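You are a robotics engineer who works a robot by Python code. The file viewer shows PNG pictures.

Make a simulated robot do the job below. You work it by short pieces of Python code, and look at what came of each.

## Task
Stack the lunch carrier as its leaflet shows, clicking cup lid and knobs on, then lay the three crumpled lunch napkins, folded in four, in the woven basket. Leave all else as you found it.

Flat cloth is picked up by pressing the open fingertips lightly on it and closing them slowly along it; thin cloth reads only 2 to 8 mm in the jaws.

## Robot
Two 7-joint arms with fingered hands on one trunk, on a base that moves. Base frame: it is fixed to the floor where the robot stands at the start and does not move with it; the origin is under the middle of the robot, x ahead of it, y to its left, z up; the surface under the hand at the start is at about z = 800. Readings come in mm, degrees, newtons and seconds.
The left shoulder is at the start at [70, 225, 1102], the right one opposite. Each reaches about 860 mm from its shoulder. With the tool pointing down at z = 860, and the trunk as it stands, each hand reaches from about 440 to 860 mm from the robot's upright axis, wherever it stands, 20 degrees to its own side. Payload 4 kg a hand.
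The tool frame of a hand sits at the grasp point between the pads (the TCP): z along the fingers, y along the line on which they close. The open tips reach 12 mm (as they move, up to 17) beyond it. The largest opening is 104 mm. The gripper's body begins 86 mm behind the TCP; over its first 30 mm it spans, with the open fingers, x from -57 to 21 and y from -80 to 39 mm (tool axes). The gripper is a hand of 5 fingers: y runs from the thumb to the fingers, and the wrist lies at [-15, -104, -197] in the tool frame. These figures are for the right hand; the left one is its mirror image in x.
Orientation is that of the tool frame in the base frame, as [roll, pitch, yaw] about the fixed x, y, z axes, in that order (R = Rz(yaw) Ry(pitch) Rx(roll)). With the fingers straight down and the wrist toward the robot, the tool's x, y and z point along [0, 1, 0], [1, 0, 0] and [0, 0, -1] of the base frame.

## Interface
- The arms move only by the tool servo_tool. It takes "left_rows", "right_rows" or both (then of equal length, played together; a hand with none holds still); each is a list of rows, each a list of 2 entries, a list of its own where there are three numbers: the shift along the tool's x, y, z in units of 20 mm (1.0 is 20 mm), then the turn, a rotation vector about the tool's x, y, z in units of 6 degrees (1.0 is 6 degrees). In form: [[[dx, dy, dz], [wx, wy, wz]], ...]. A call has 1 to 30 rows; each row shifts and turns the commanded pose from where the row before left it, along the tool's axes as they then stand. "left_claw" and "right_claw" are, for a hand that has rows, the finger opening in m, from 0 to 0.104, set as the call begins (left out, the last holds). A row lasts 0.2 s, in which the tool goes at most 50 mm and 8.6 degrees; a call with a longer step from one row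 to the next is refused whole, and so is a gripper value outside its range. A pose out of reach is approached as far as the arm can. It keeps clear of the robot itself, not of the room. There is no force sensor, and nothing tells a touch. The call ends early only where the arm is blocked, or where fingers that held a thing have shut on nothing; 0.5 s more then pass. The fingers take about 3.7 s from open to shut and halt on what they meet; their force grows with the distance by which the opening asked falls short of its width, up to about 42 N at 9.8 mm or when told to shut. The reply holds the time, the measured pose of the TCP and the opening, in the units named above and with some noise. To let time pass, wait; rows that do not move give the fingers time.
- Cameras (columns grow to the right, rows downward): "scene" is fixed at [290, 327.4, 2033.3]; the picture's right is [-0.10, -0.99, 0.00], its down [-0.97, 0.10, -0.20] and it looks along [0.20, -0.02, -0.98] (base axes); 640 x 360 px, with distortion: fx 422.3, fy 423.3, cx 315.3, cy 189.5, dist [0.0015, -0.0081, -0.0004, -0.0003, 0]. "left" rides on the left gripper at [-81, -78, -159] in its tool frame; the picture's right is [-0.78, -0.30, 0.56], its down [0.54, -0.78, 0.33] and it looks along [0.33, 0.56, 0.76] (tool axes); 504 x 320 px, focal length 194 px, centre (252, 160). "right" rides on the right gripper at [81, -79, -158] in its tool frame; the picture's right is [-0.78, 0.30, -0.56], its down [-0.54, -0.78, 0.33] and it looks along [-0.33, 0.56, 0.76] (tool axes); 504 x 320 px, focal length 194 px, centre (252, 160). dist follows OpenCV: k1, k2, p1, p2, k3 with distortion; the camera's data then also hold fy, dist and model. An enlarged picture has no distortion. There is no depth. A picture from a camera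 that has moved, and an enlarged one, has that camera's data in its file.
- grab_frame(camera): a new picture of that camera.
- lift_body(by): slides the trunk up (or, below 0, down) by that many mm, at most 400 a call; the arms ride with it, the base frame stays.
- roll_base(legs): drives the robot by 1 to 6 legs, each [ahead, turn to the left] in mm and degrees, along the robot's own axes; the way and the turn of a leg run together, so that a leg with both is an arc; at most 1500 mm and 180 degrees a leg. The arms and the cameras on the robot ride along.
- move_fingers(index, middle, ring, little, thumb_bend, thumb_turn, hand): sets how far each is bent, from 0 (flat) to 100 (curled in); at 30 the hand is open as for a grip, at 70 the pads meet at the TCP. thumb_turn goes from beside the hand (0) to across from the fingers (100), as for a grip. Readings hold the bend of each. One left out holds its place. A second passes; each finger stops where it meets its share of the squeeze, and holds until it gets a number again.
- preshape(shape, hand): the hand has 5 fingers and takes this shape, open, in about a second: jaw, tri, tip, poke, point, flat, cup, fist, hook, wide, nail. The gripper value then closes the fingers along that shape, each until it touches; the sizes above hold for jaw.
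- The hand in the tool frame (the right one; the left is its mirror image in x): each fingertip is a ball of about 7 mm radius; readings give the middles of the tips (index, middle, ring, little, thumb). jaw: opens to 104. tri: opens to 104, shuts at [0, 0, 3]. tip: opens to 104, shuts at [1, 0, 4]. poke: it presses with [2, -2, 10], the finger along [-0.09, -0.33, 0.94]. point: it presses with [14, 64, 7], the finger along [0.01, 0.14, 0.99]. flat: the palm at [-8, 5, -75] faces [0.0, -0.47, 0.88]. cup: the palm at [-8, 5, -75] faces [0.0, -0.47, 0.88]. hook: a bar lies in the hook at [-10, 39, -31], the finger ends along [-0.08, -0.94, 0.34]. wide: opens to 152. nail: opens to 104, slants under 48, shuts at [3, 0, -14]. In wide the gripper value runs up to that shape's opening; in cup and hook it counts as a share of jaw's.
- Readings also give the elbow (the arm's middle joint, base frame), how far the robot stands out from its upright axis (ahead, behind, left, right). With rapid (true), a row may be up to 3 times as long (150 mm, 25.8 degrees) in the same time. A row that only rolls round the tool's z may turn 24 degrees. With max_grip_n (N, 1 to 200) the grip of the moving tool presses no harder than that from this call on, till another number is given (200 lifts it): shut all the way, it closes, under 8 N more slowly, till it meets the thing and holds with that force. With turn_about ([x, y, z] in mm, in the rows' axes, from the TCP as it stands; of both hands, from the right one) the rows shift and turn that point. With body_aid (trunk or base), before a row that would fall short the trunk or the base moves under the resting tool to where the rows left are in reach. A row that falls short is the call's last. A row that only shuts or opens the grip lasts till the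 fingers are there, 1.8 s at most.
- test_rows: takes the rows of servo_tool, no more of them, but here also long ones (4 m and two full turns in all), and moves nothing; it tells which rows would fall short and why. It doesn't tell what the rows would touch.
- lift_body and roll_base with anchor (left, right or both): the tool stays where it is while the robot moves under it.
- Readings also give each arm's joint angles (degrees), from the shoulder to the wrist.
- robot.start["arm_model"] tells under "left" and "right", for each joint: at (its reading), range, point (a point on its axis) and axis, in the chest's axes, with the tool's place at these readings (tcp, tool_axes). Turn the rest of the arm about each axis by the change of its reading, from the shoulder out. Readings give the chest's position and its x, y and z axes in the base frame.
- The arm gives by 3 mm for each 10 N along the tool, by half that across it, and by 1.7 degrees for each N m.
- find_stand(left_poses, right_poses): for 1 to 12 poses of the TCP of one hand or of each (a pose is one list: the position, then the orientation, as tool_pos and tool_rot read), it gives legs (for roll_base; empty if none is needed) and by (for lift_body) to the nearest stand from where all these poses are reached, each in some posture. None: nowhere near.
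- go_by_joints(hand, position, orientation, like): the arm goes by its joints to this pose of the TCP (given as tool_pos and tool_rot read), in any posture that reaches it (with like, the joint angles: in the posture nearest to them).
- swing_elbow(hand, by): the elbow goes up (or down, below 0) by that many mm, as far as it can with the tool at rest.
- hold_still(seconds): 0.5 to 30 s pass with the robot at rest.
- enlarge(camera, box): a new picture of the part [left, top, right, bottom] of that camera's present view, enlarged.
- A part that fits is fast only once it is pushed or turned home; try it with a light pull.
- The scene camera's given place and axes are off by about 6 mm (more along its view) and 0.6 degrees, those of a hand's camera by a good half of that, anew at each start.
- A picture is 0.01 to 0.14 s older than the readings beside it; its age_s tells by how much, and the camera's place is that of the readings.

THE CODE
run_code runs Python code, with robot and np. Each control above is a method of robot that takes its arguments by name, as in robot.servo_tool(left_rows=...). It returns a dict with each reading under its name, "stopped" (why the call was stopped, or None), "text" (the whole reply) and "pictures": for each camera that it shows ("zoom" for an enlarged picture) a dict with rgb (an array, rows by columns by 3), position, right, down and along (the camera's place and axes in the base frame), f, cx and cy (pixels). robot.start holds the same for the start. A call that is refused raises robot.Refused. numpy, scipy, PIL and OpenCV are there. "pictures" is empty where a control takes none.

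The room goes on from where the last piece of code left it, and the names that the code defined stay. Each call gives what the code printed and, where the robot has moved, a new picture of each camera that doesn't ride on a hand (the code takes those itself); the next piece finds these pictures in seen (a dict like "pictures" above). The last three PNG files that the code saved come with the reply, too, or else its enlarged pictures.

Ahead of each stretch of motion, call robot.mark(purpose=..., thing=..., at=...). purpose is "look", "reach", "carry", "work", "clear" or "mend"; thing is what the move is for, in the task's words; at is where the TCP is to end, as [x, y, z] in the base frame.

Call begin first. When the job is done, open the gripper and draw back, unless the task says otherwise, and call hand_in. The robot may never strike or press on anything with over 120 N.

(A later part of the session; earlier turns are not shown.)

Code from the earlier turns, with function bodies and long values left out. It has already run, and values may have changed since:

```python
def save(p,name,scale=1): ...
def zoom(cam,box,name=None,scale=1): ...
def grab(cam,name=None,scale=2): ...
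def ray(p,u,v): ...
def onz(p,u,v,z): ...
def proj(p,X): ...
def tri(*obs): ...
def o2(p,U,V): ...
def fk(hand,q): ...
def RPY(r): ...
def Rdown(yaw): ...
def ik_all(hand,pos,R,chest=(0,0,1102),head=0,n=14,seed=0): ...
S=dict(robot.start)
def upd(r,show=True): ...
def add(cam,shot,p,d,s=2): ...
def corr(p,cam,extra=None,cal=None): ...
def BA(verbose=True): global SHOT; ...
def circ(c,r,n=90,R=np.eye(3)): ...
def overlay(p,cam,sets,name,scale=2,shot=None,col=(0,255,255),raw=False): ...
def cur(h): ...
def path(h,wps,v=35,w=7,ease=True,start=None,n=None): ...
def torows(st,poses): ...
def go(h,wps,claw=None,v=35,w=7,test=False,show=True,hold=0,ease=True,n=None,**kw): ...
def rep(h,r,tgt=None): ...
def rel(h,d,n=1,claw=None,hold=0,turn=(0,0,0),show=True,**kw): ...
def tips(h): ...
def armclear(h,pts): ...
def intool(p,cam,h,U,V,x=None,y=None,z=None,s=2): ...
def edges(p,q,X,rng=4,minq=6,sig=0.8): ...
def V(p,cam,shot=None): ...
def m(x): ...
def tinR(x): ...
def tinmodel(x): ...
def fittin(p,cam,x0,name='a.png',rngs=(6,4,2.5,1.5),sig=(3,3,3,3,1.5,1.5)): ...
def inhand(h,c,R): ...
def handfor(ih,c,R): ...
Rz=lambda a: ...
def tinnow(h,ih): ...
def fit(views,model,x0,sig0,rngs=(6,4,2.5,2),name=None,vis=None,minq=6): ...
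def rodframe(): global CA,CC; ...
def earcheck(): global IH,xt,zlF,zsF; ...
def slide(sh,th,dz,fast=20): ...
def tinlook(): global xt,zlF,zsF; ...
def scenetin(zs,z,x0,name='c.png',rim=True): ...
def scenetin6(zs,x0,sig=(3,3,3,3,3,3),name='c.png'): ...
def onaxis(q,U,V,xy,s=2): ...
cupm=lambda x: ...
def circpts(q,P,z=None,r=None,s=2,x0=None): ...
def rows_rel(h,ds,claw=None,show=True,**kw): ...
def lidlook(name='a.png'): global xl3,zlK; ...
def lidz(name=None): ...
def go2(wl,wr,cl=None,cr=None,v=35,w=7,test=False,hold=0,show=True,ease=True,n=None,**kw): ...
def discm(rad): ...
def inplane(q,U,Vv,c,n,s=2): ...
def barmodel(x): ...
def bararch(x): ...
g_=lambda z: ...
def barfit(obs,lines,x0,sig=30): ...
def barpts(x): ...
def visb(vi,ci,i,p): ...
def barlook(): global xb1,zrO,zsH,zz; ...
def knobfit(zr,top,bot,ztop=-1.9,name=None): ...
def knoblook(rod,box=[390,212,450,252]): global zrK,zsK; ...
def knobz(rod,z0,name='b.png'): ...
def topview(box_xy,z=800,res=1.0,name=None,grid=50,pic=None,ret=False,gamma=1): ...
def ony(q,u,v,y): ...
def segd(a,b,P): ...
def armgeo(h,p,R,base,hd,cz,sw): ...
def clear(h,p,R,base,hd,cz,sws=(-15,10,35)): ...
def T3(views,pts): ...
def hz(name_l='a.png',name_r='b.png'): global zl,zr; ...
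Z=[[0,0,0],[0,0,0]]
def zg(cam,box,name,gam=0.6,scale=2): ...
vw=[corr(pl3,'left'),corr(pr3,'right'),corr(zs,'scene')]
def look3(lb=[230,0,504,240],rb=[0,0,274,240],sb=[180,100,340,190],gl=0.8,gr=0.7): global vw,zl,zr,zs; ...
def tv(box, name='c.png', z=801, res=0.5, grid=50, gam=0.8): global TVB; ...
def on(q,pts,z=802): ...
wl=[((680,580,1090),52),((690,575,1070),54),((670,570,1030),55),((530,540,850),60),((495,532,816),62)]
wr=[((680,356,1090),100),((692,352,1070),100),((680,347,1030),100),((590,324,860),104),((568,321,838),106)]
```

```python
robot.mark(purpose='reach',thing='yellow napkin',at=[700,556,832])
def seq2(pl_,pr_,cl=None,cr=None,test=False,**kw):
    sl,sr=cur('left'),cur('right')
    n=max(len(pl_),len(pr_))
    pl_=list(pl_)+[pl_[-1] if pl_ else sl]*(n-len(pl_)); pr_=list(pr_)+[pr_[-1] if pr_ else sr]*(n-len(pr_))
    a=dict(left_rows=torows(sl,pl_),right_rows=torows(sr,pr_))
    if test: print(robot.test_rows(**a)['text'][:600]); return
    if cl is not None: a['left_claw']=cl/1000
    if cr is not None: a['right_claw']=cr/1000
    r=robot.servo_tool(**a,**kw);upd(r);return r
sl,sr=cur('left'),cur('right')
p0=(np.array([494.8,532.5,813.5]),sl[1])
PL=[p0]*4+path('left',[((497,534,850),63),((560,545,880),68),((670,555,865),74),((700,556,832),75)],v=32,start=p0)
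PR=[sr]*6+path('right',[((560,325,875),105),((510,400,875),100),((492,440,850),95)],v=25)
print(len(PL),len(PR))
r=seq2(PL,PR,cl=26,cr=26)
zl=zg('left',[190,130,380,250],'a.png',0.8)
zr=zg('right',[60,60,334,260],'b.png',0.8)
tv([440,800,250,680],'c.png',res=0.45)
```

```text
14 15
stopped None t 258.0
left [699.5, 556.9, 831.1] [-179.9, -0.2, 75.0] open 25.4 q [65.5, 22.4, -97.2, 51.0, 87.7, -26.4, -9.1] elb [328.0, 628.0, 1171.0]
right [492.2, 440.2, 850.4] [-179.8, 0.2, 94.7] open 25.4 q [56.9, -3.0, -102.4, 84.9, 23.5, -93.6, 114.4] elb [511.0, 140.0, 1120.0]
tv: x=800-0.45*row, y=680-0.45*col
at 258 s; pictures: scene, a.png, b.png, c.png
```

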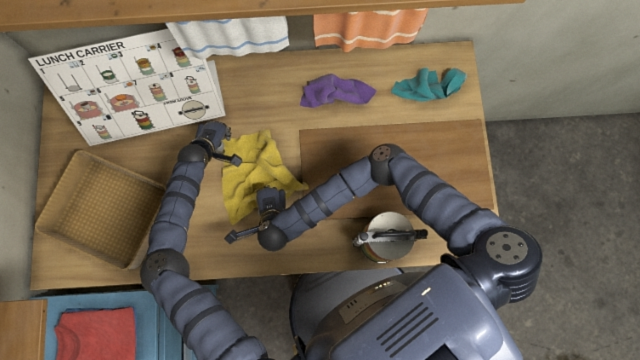

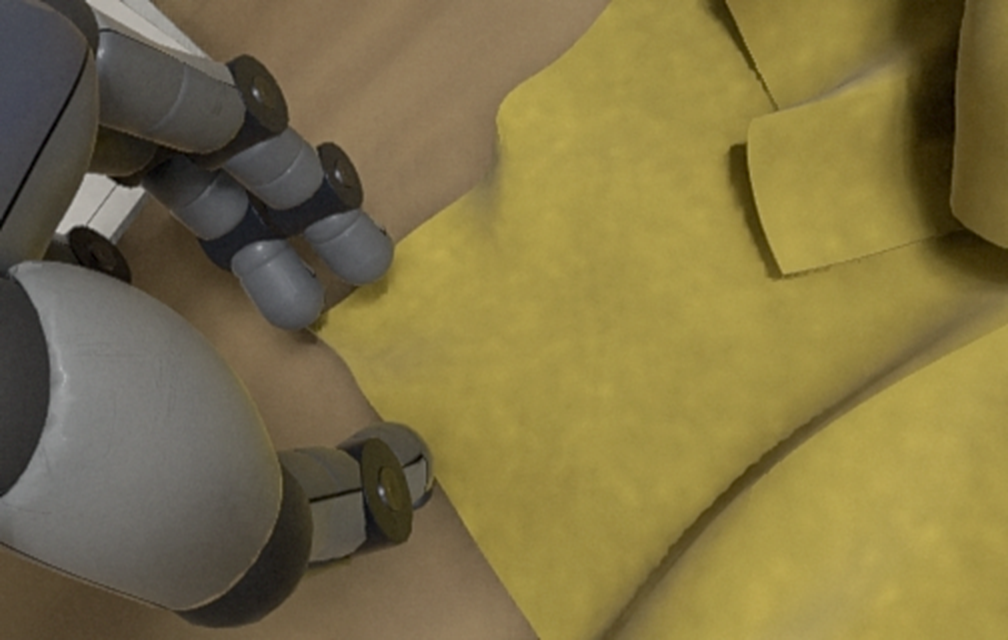

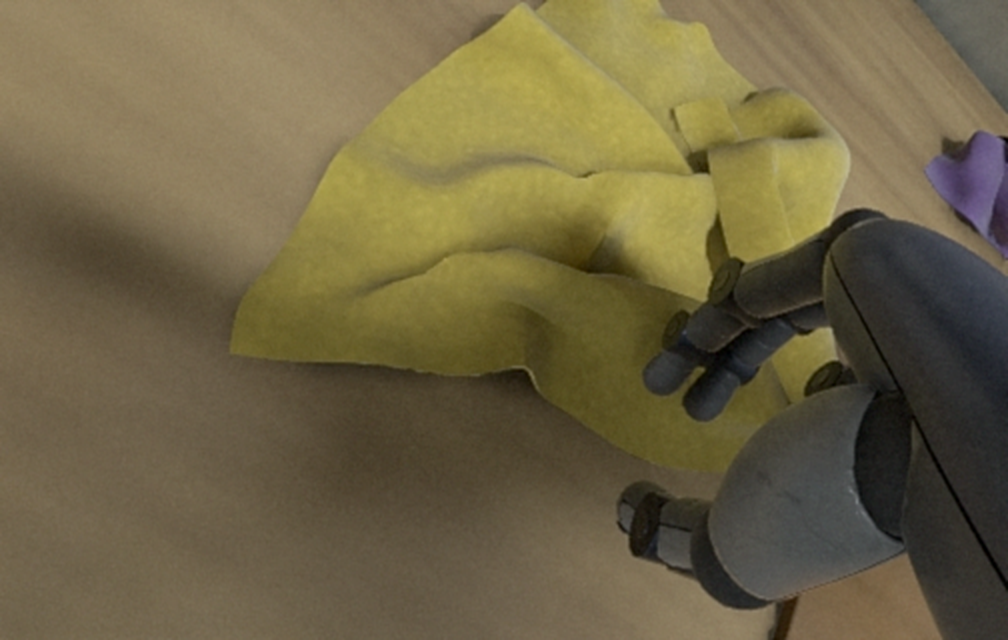

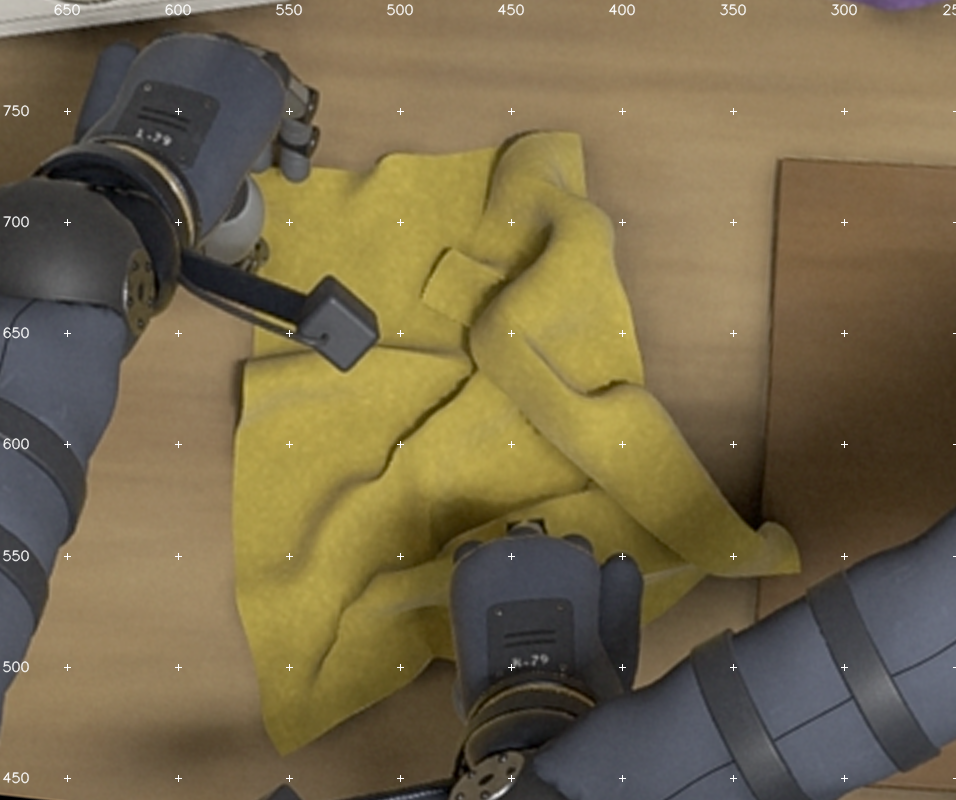

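```python
print(on(corr(zl,'left'),[(308,330),(400,241),(445,490)]),on(corr(zr,'right'),[(230,353),(245,292),(350,365)]))
B0,HD=(122,188),21.8
for p,y in [((485,549,812),90),((485,549,812),100),((520,480,900),110),((560,400,1000),125)]:
    print(p,y,clear('right',p,Rdown(y),B0,HD,1303),np.round(armgeo('right',p,Rdown(y),B0,HD,1303,10)[1]))
go2([((699,555,812),75)],[((486,530,850),95),((485,549,835),95),((485,549,812),95)],test=True)
```

```text
[array([727.1, 571.5]), array([726.3, 541.8]), array([678. , 565.7])] [array([458.6, 554. ]), array([475.2, 562.8]), array([473.6, 527.8])]
(485, 549, 812) 90 38.40159452442008 [ 412.  253. 1138.]
(485, 549, 812) 100 27.427953341248994 [ 435.  236. 1134.]
(520, 480, 900) 110 67.65505076113848 [ 534.  146. 1163.]
(560, 400, 1000) 125 110.16580229277918 [ 584.   34. 1204.]
right hand would fall short: row 4, 5, 6 (row 4: the arm would meet the robot's body; short by 17.0 mm and 0.0 degrees; the last pose is in reach with the trunk moved by -200.0 mm; with body_aid the robot looks for a place from which the rows are in reach)
left fingertips at the last pose, as now bent (base frame): [[716.0, 541.0, 808.0], [721.0, 558.0, 808.0], [699.0, 581.0, 867.0], [700.0, 592.0, 874.0], [679.0, 560.0, 809.0]]
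right fingertips at the last pose, as now bent (base frame): [[505.0, 559.0, 809.0], [506.0, 542.0, 809.0], [481.0, 524.0, 867.0], [481.0, 512.0, 874.0], [465.0, 547.0, 809.0]]
at 258 s; pictures: scene
```

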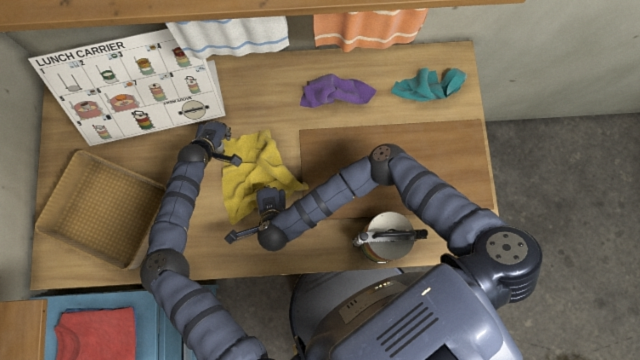

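```python
import io,contextlib
def tst(**a):
    t=robot.test_rows(**a)['text']; return t.split('\n')[0][:260]
def rowsof(h,wps,**k): return torows(cur(h),path(h,wps,**k))
for y in (80,95,110,125,140,155):
    print(y,tst(right_rows=rowsof('right',[((485,535,845),y),((485,549,812),y)])),round(clear('right',(485,549,812),Rdown(y),B0,HD,1303)))
```

```text
80 right hand would fall short: row 3, 4, 5, 6 (row 3: the arm would meet the robot's body; short by 13.0 mm and 2.0 degrees; no clear posture reaches the last pose from here; it does with the tool turned by [25.0, 17.0, 0.0] degrees about the base axes; with bod 61
95 right hand would fall short: row 4, 5, 6 (row 4: the arm would meet the robot's body; short by 18.0 mm and 0.0 degrees; the last pose is in reach with the trunk moved by -200.0 mm; with body_aid the robot looks for a place from which the rows are in reach) 32
110 right hand would fall short: row 5, 6 (row 5: the arm would meet the robot's body; short by 10.0 mm and 0.0 degrees; the last pose is in reach with the trunk moved by -50.0 mm; with body_aid the robot looks for a place from which the rows are in reach) 25
125 every row is in reach 31
140 every row is in reach 38
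155 every row is in reach 43
at 258 s; pictures: scene
```

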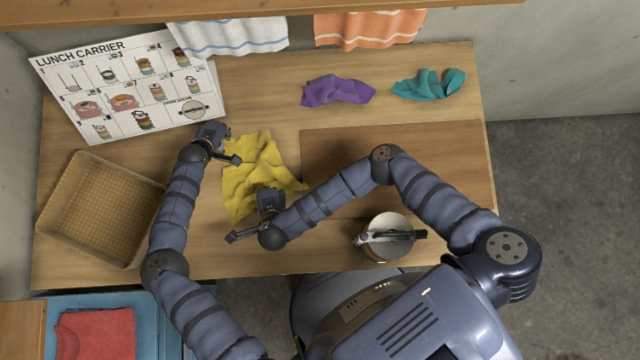

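```python
robot.mark(purpose='reach',thing='yellow napkin',at=[487,549,811])
PR=path('right',[((487,520,850),120),((487,549,835),124),((487,549,811),124)],v=20)
PL=path('left',[((701,556,811),75)],v=8)
PL=[cur('left')]*(len(PR)-len(PL))+PL
seq2(PL,PR,test=True)
r=seq2(PL,PR)
zl=zg('left',[190,150,316,230],'a.png',0.8)
zr=zg('right',[188,150,314,230],'b.png',0.7)
```

```text
every row is in reach
left fingertips at the last pose, as now bent (base frame): [[718.0, 542.0, 807.0], [723.0, 559.0, 807.0], [701.0, 582.0, 866.0], [702.0, 593.0, 873.0], [681.0, 561.0, 808.0]]
right fingertips at the last pose, as now bent (base frame): [[500.0, 567.0, 808.0], [509.0, 552.0, 808.0], [495.0, 525.0, 866.0], [501.0, 514.0, 873.0], [470.0, 537.0, 808.0]]
stopped None t 260.3
left [701.4, 555.7, 812.7] [179.9, 0.2, 75.1] open 25.4 q [62.7, 19.7, -94.7, 45.3, 91.2, -25.8, -15.7] elb [332.0, 613.0, 1157.0]
right [486.9, 549.3, 812.6] [179.5, -0.3, 124.3] open 25.7 q [47.1, -13.2, -92.2, 60.6, 11.5, -65.9, 79.0] elb [451.0, 179.0, 1088.0]
at 260 s; pictures: scene, a.png, b.png
```

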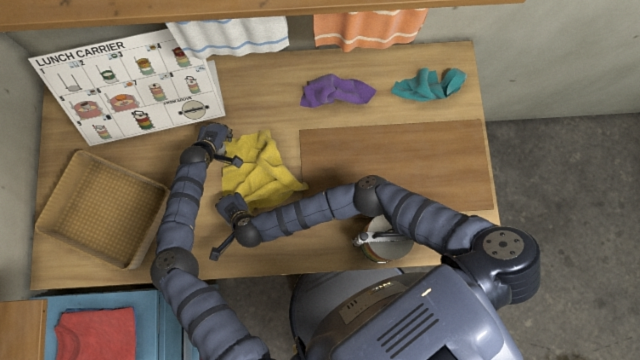

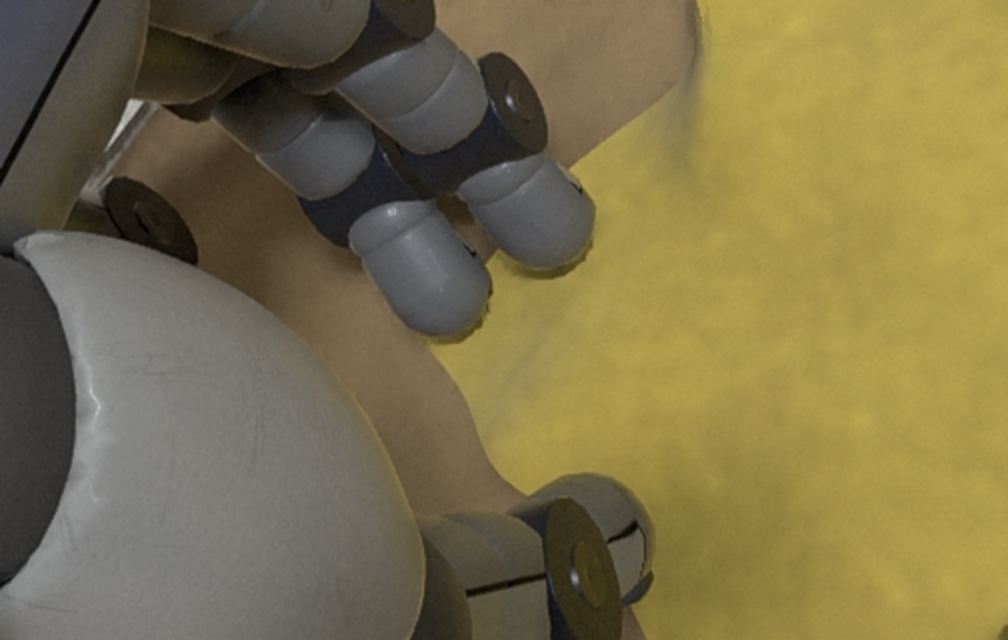

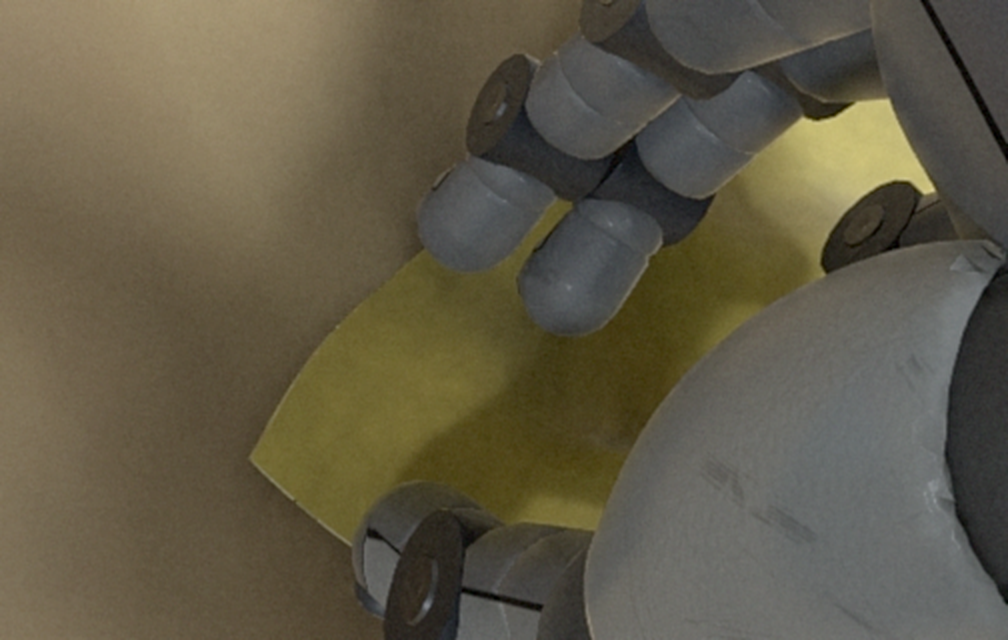

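```python
robot.mark(purpose='work',thing='yellow napkin',at=[701,556,811])
r=robot.servo_tool(left_rows=[Z]*4,right_rows=[Z]*4,left_claw=0.0,right_claw=0.0,max_grip_n=12);upd(r)
print(S['left_fingertips'],S['right_fingertips'])
robot.mark(purpose='carry',thing='yellow napkin',at=[690,565,850])
r=go2([((697,562,850),78)],[((493,535,850),126)],v=16)
print(S['left_fingertips'],S['right_fingertips'])
zl=zg('left',[190,130,380,250],'a.png',0.8)
zr=zg('right',[124,130,314,250],'b.png',0.7)
```

```text
stopped None t 263.0
left [701.8, 555.6, 814.0] [179.8, 0.0, 75.1] open 0.0 q [62.9, 19.9, -94.9, 45.7, 90.8, -25.7, -15.2] elb [331.0, 614.0, 1157.0]
right [486.8, 549.1, 813.1] [179.6, -0.3, 124.3] open 0.0 q [47.2, -13.2, -92.1, 60.7, 11.6, -66.0, 78.9] elb [451.0, 179.0, 1088.0]
[[-10.0, 2.3, 4.1], [5.7, 3.4, 5.2], [25.0, -6.4, -65.0], [36.9, -5.7, -70.1], [0.6, -6.9, 4.7]] [[10.1, 0.0, 2.7], [-7.0, 4.2, 4.0], [-25.7, -6.9, -63.3], [-36.8, -6.4, -69.9], [0.3, -9.5, 3.5]]
left t 264.2 stopped None pos [697.0, 562.5, 846.9] rot [-179.8, 0.0, 78.0] open 0.0 err [ 0.   0.5 -3.1] 
  q [68.8, 24.6, -101.2, 55.9, 83.2, -26.0, 1.7] elb [326.0, 640.0, 1188.0] chest [122.8, 188.5, 1302.9]
  >> ["left joints allow a turn about the tool's z of: [0.0, 0.0]", "right joints allow a turn about the tool's z of: [10.0, -60.0]"]
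right t 264.2 stopped None pos [493.4, 535.1, 848.7] rot [179.9, 0.1, 125.8] open 0.0 err [ 0.4  0.1 -1.3] 
  q [49.9, -8.6, -90.1, 71.1, 14.2, -71.6, 76.2] elb [475.0, 160.0, 1095.0] chest [122.8, 188.5, 1302.9]
  >> ["left joints allow a turn about the tool's z of: [0.0, 0.0]", "right joints allow a turn about the tool's z of: [10.0, -60.0]"]
[[-10.0, 2.3, 4.1], [5.7, 3.4, 5.2], [24.8, -3.9, -66.1], [36.7, -4.8, -70.9], [0.6, -6.9, 4.7]] [[10.1, 0.0, 2.7], [-6.9, 3.2, 3.7], [-24.6, -3.5, -65.9], [-36.7, -4.7, -71.2], [-0.1, -8.3, 4.5]]
at 264 s; pictures: scene, a.png, b.png
```

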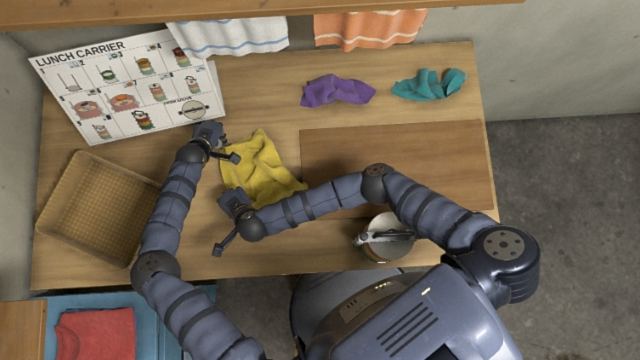

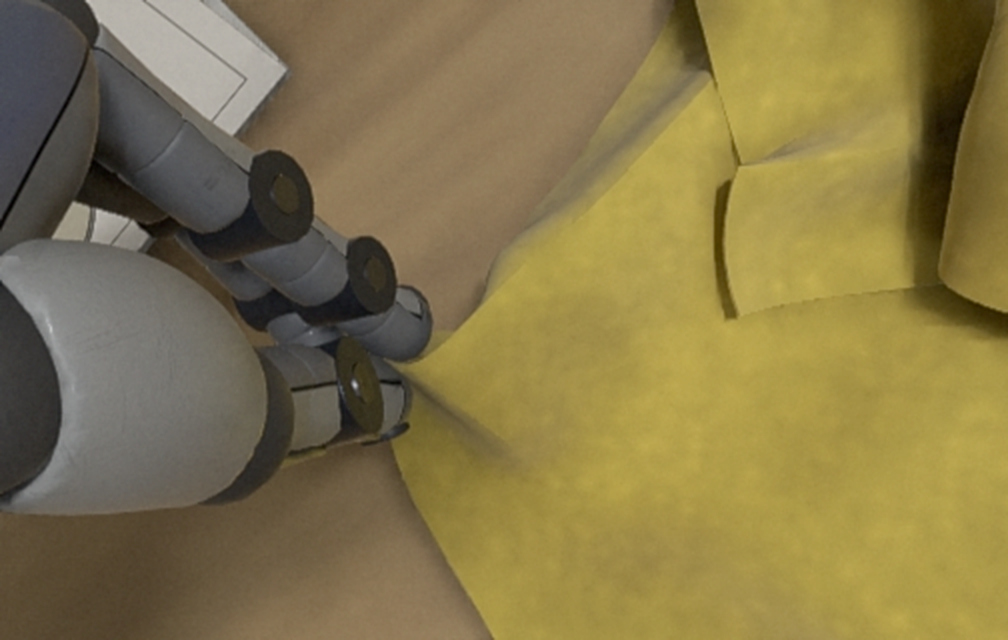

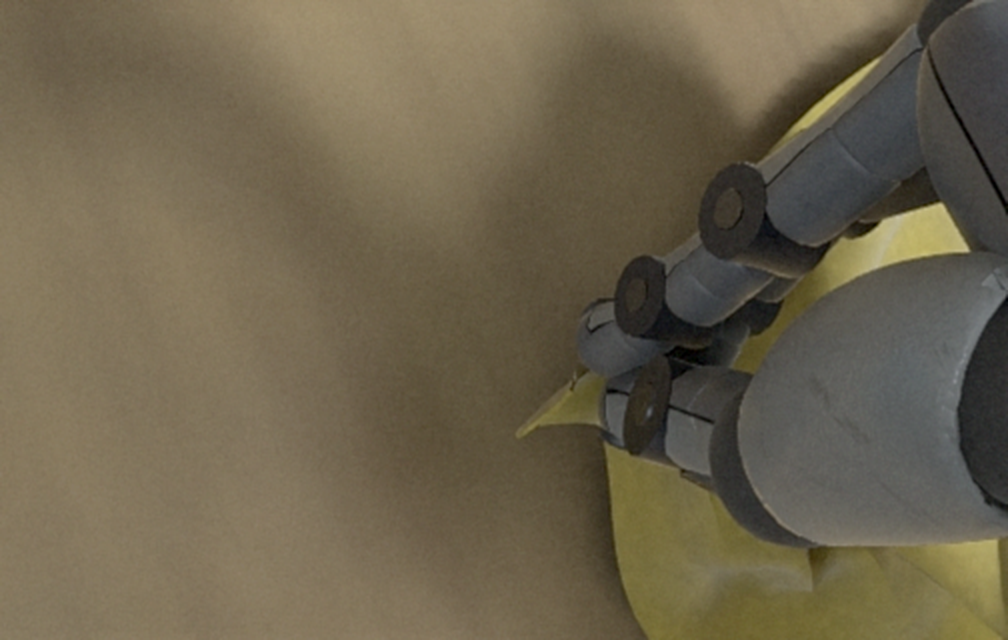

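```python
robot.mark(purpose='carry',thing='yellow napkin',at=[545,592,1100])
wl=[((650,590,950),88),((595,596,1040),100),((545,592,1100),110)]
wr=[((500,440,950),130),((525,390,1040),135),((545,370,1100),138)]
go2(wl,wr,test=True,v=28)
r=go2(wl,wr,v=28,hold=2)
look3([230,0,504,300],[0,0,274,300],[170,110,348,210])
```

```text
every row is in reach
left fingertips at the last pose, as now bent (base frame): [[549.0, 584.0, 1096.0], [545.0, 599.0, 1095.0], [532.0, 614.0, 1166.0], [527.0, 625.0, 1171.0], [538.0, 590.0, 1095.0]]
right fingertips at the last pose, as now bent (base frame): [[538.0, 377.0, 1097.0], [553.0, 368.0, 1096.0], [562.0, 351.0, 1166.0], [570.0, 342.0, 1171.0], [540.0, 364.0, 1096.0]]
left t 267.6 stopped None pos [544.2, 592.3, 1099.9] rot [179.9, 0.0, 110.0] open 0.0 err [-0.8  0.3 -0.1] 
  q [94.6, 57.9, -96.6, 117.5, 57.6, -68.2, 65.3] elb [183.0, 744.0, 1316.0] chest [122.9, 188.4, 1302.8]
  >> ["left joints allow a turn about the tool's z of: [210.0, -120.0]", "right joints allow a turn about the tool's z of: [110.0, -220.0]"]
right t 267.6 stopped None pos [545.6, 370.7, 1099.9] rot [-179.8, 0.1, 137.9] open 0.0 err [ 0.6  0.7 -0.1] 
  q [69.6, 23.8, -70.1, 120.6, 45.9, -91.3, 59.4] elb [585.0, 5.0, 1201.0] chest [122.9, 188.4, 1302.8]
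  >> ["left joints allow a turn about the tool's z of: [210.0, -120.0]", "right joints allow a turn about the tool's z of: [110.0, -220.0]"]
at 268 s; pictures: scene, a.png, b.png, c.png
```

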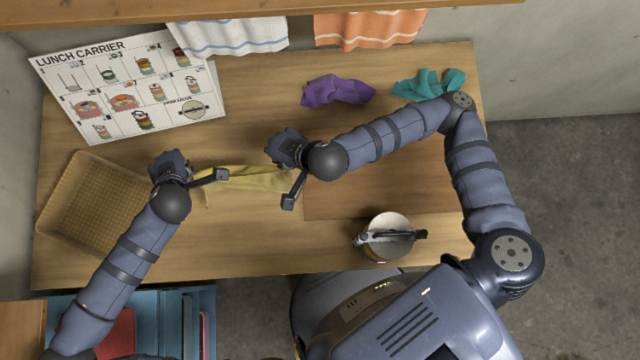

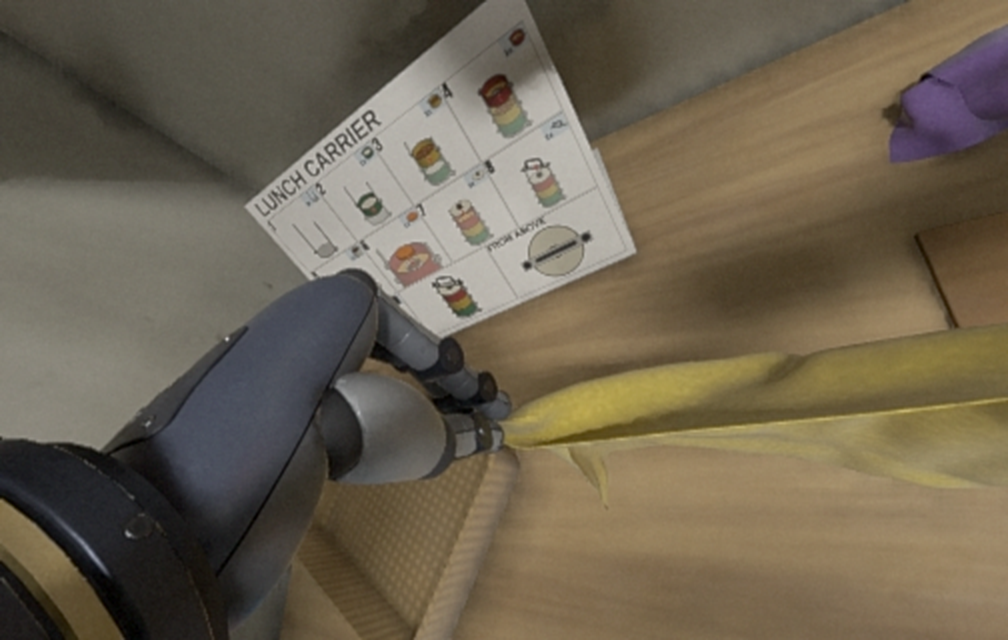

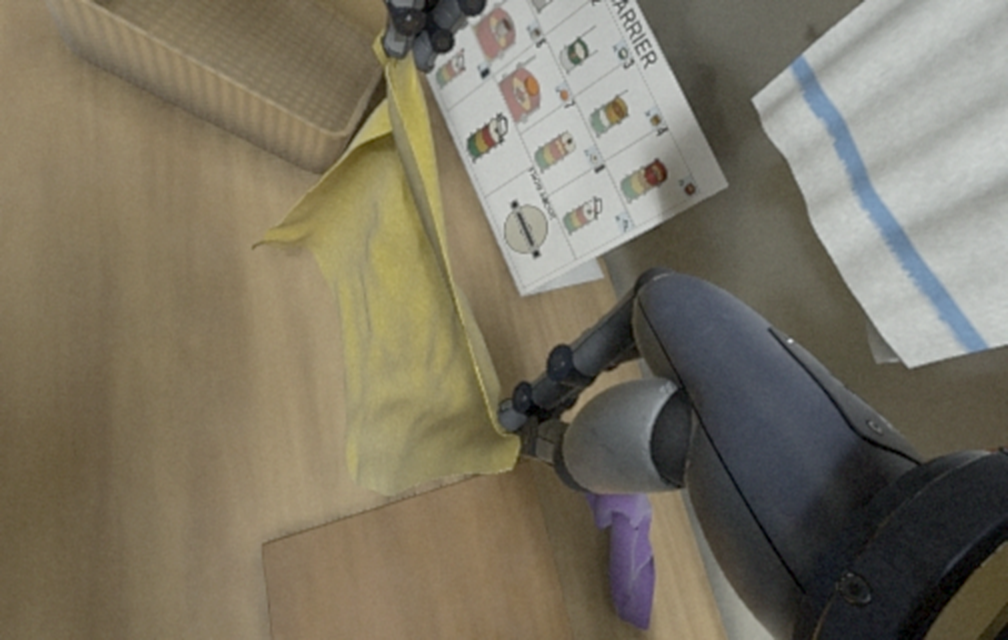

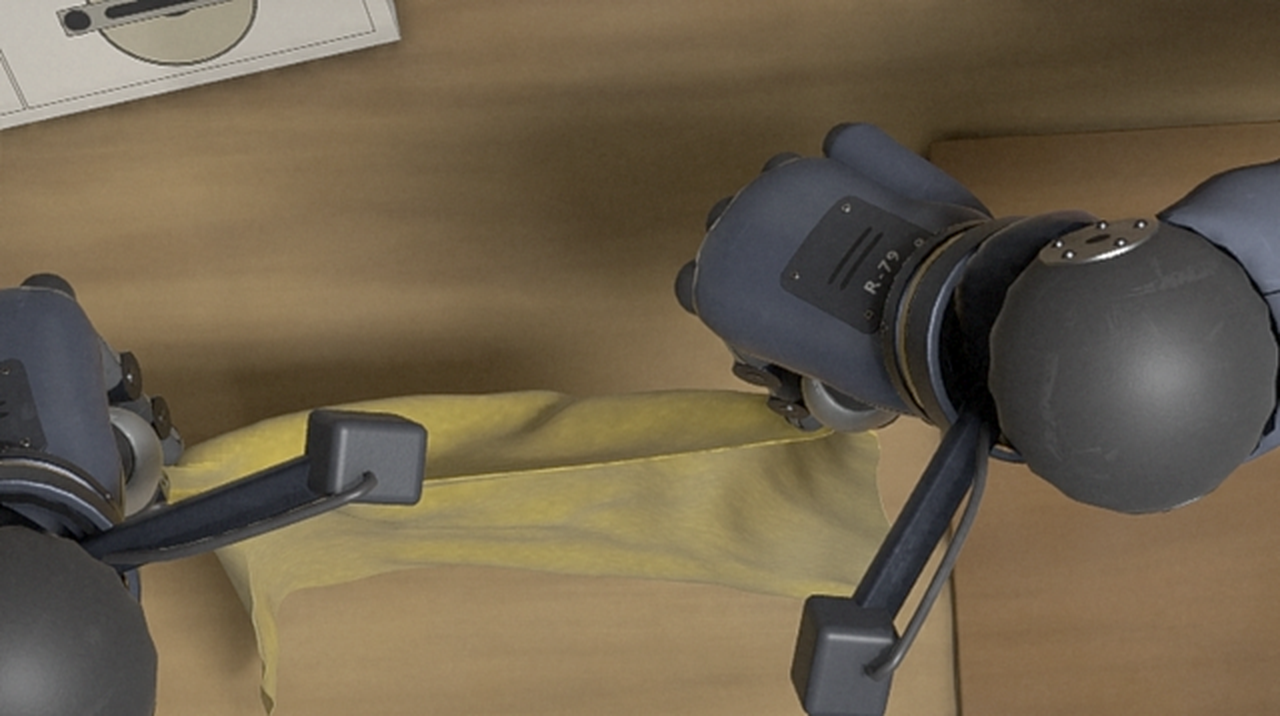

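```python
print('LB',T3(vw,[(607,507),(252,247),(272,713)]))
zr2=zg('right',[40,60,240,260],'b.png',0.7)
zs2=zg('scene',[190,150,320,223],'c.png',0.8)
```

```text
LB (array([502.2, 619.8, 816.2]), [12.67, 20.73, 8.33])
at 271 s; pictures: b.png, c.png
```

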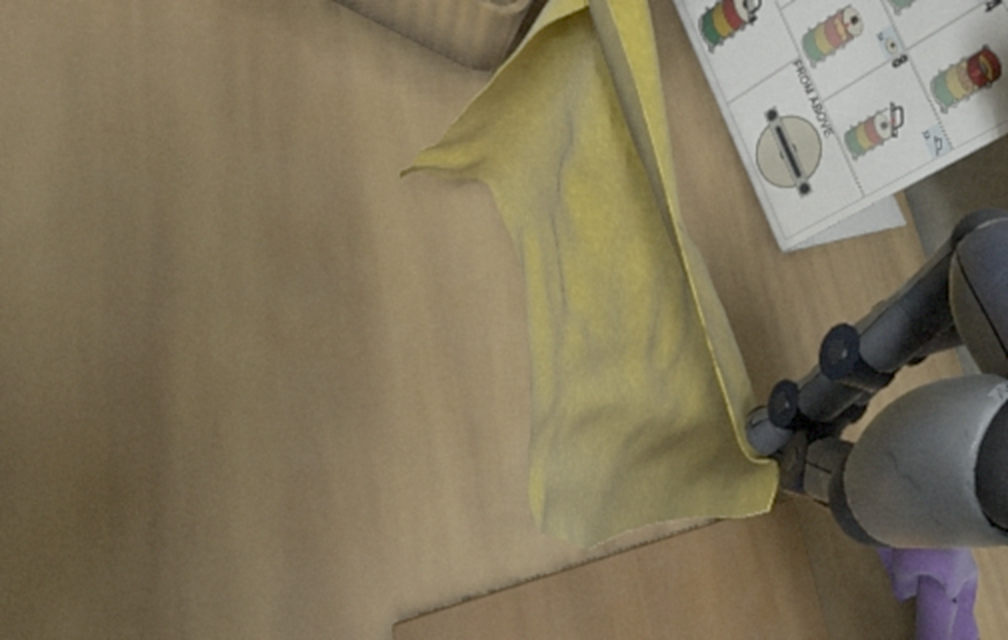

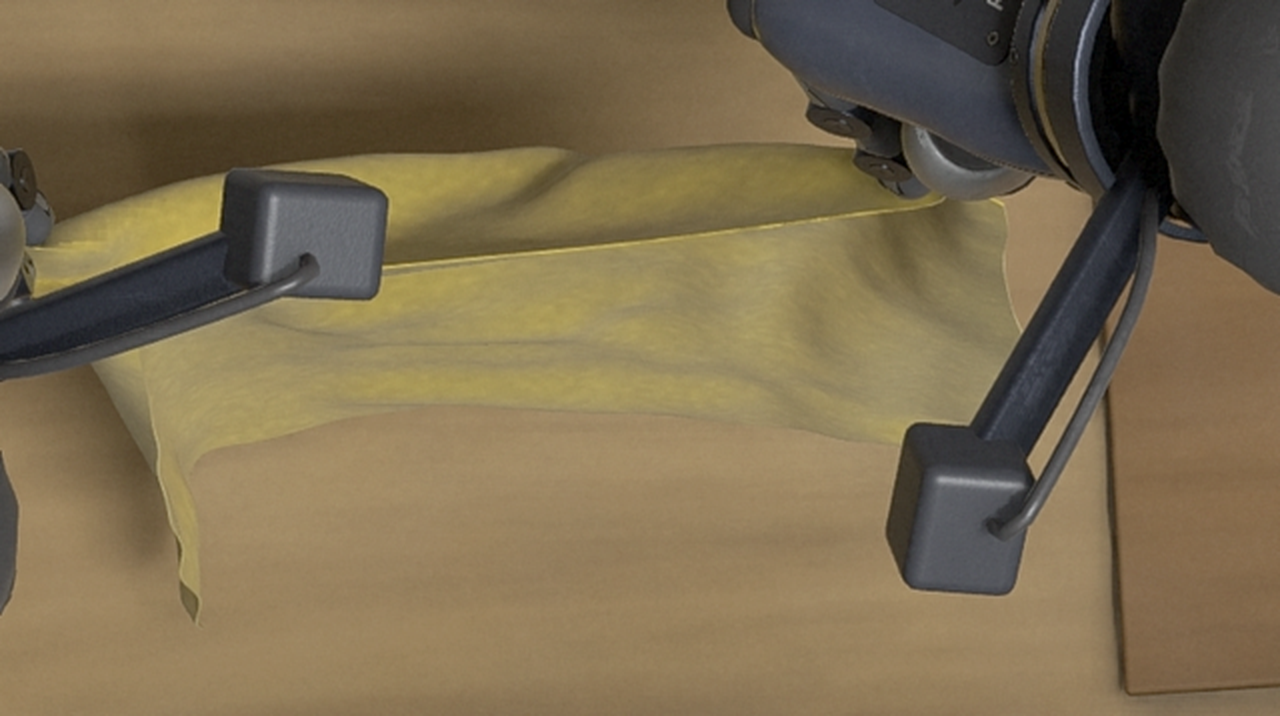

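```python
robot.mark(purpose='work',thing='yellow napkin',at=[715,607,940])
prof=[(555,1080,0.1),(590,1035,0.4),(650,985,0.8),(715,942,1)]
wl=[((x,592+15*s+1*s,z),110+5*s) for x,z,s in prof]
wr=[((x,370+15*s-1*s,z),138) for x,z,s in prof]
go2(wl,wr,test=True,v=22)
r=go2(wl,wr,v=22)
pl=grab('left','a.png');pr=grab('right','b.png')
tv([440,800,280,710],'c.png',res=0.45)
```

```text
every row is in reach
left fingertips at the last pose, as now bent (base frame): [[722.0, 600.0, 938.0], [715.0, 615.0, 937.0], [701.0, 629.0, 1008.0], [694.0, 639.0, 1013.0], [709.0, 604.0, 937.0]]
right fingertips at the last pose, as now bent (base frame): [[708.0, 389.0, 939.0], [722.0, 382.0, 938.0], [731.0, 364.0, 1008.0], [739.0, 356.0, 1013.0], [713.0, 379.0, 939.0]]
left t 274.3 stopped None pos [714.6, 607.5, 941.7] rot [-179.9, 0.4, 115.0] open 0.0 err [-0.4 -0.5 -0.3] 
  q [78.3, 27.3, -100.3, 66.9, 52.4, -48.4, 62.3] elb [329.0, 657.0, 1239.0] chest [122.9, 188.5, 1303.3]
  >> ["left joints allow a turn about the tool's z of: [30.0, -70.0]", "right joints allow a turn about the tool's z of: [110.0, -80.0]"]
right t 274.3 stopped None pos [715.0, 384.2, 941.4] rot [179.9, -0.3, 138.0] open 0.0 err [ 0.   0.2 -0.6] 
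  q [60.6, 23.8, -74.7, 81.8, 43.3, -56.4, 34.9] elb [567.0, -1.0, 1156.0] chest [122.9, 188.5, 1303.3]
  >> ["left joints allow a turn about the tool's z of: [30.0, -70.0]", "right joints allow a turn about the tool's z of: [110.0, -80.0]"]
tv: x=800-0.45*row, y=710-0.45*col
at 275 s; pictures: scene, a.png, b.png, c.png
```

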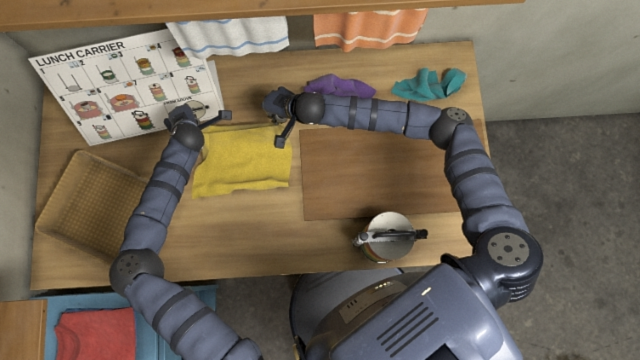

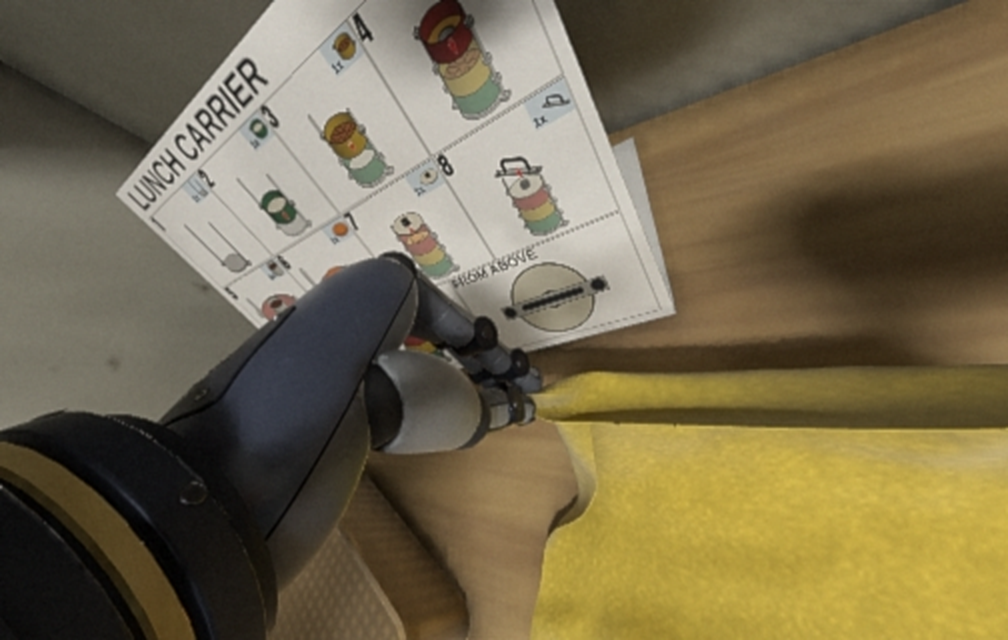

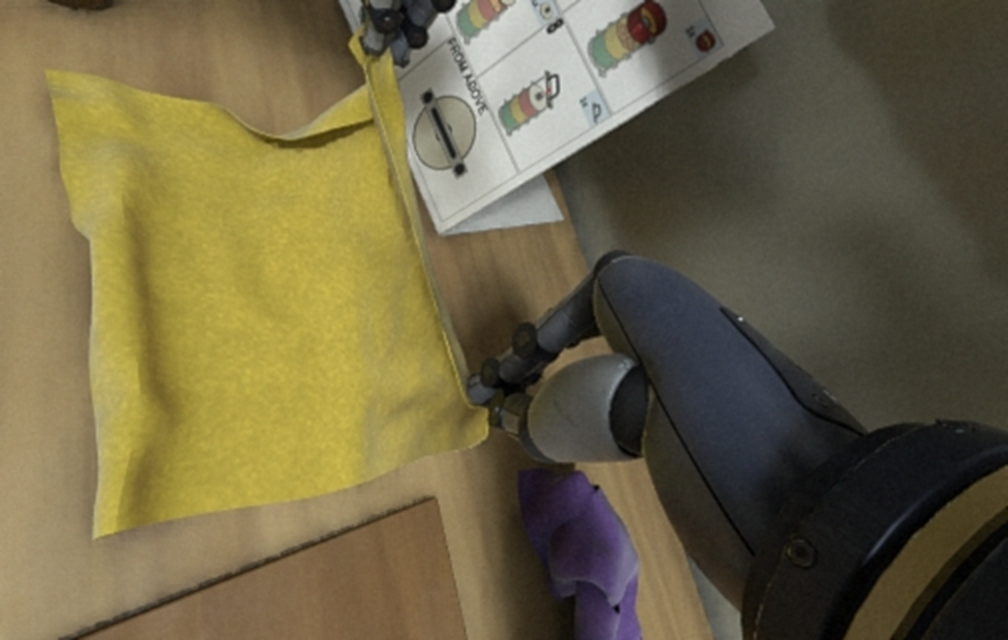

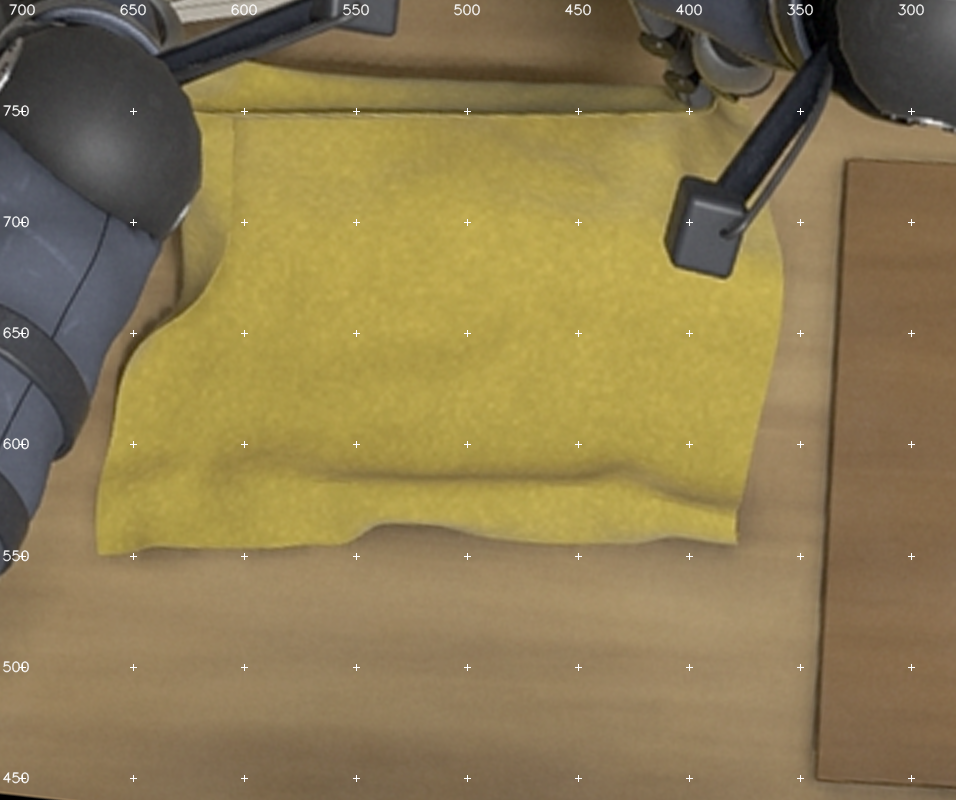

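```python
zr=zg('right',[0,100,130,290],'b.png',0.8)
tv([520,640,350,690],'c.png',res=0.28,grid=20)
zr2=zg('right',[20,200,130,280],'a.png',0.8)
```

```text
tv: x=640-0.28*row, y=690-0.28*col
at 275 s; pictures: b.png, c.png, a.png
```

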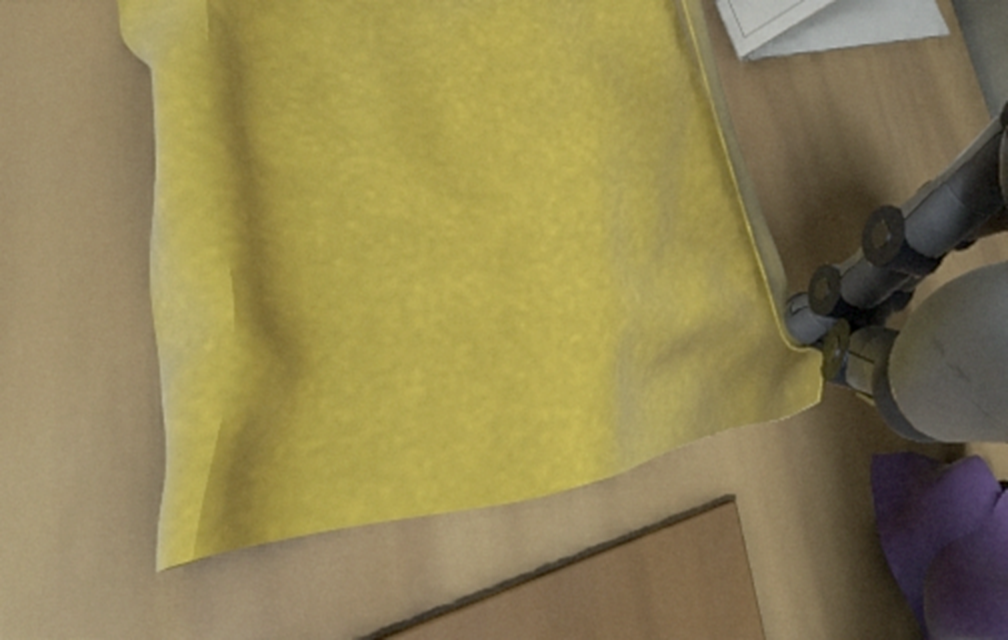

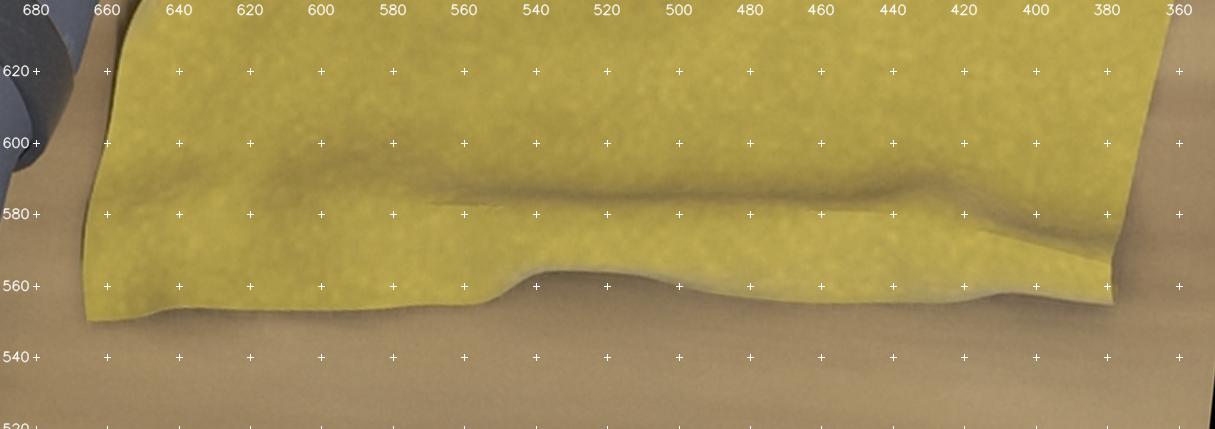

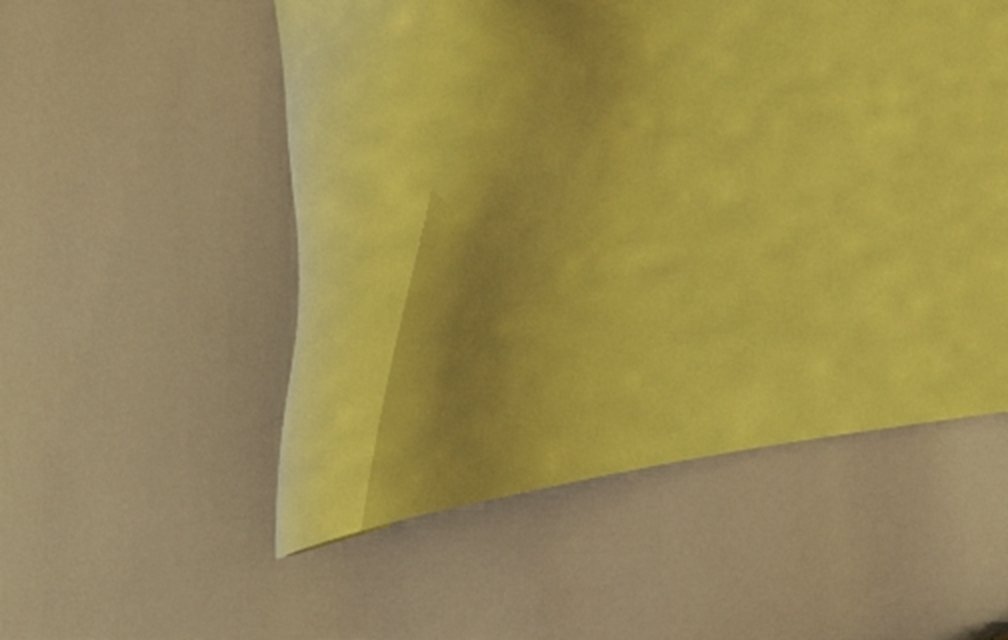

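```python
def sray(x,y,z=801):
    q=TVB[4]; uv=np.ravel(proj(q,np.array([x,y,z],float))); return (q,uv[0],uv[1])
qr2=corr(zr2,'right');qr=corr(zr,'right');qpr=corr(pr,'right')
print('RB corner',tri(sray(555,378.3),(qr2,277/2,557/2)))
print('crease',tri(sray(566.5,379),(qr2,361/2,531/2)))
print('LB corner',tri(sray(550.3,665.7),(qpr,46/2,69/2)))
print('notch',tri(sray(555.5,556),(qr,125/2,40/2)),tri(sray(564,538),(qr,152/2,68/2)))
# side edge in the right camera, cut with the plane y of the scene picture
for u,v in [(277,557),(361,531),(500,494),(700,455),(1000,412)]:
    print(np.round(onz(qr2,u/2,v/2,802),1))
for u,v in [(500,506),(600,478),(680,444),(760,424),(820,402)]:
    o,d=ray(qr,u/2,v/2); print([np.round(o+d*(y-o[1])/d[1]) for y in (358,365)],np.round(onz(qr,u/2,v/2,802)))
```

```text
RB corner (array([553. , 378.3, 810.1]), [0.38, 0.38])
crease (array([561.9, 378.4, 821.1]), [0.19, 0.19])
LB corner (array([550.8, 665.6, 803.5]), [1.11, 1.11])
notch (array([556. , 556.4, 800.9]), [0.58, 0.58]) (array([562.7, 537.3, 813.4]), [1.97, 1.97])
[551.5 378.6 802. ]
[558.9 378.4 802. ]
[572.  377.2 802. ]
[592.6 373.5 802. ]
[627.9 364.9 802. ]
[array([646., 358., 749.]), array([634., 365., 854.])] [640. 362. 802.]
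[array([676., 358., 802.]), array([655., 365., 892.])] [676. 358. 802.]
[array([718., 358., 785.]), array([683., 365., 880.])] [712. 359. 802.]
[array([733., 358., 839.]), array([694., 365., 918.])] [751. 355. 802.]
[array([759., 358., 846.]), array([713., 365., 923.])] [787. 354. 802.]
at 275 s; pictures: none, as the robot has not moved
```

```python
robot.mark(purpose='work',thing='yellow napkin',at=[750,626,962])
wl=[((750,627,962),115)];wr=[((750,403,962),138)]
go2(wl,wr,test=True,v=12)
r=go2(wl,wr,v=12)
pr=grab('right','b.png')
tv([480,800,300,710],'c.png',res=0.4)
```

```text
every row is in reach
left fingertips at the last pose, as now bent (base frame): [[757.0, 619.0, 958.0], [750.0, 635.0, 957.0], [736.0, 648.0, 1029.0], [729.0, 658.0, 1034.0], [744.0, 623.0, 957.0]]
right fingertips at the last pose, as now bent (base frame): [[742.0, 408.0, 959.0], [757.0, 401.0, 958.0], [766.0, 384.0, 1028.0], [774.0, 375.0, 1033.0], [748.0, 398.0, 959.0]]
left t 276.3 stopped None pos [750.3, 626.6, 962.3] rot [179.8, 0.0, 115.0] open 0.0 err [ 0.3 -0.4  0.3] 
  q [79.4, 21.9, -97.9, 54.1, 59.6, -47.1, 51.2] elb [352.0, 634.0, 1242.0] chest [123.0, 188.4, 1302.5]
  >> ["left joints allow a turn about the tool's z of: [50.0, -50.0]", "right joints allow a turn about the tool's z of: [100.0, -60.0]"]
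right t 276.3 stopped None pos [749.7, 403.5, 962.4] rot [-179.9, 0.4, 138.0] open 0.0 err [-0.3  0.5  0.4] 
  q [65.5, 19.3, -75.1, 72.0, 48.7, -55.5, 29.2] elb [575.0, 29.0, 1175.0] chest [123.0, 188.4, 1302.5]
  >> ["left joints allow a turn about the tool's z of: [50.0, -50.0]", "right joints allow a turn about the tool's z of: [100.0, -60.0]"]
tv: x=800-0.4*row, y=710-0.4*col
at 276 s; pictures: scene, b.png, c.png
```

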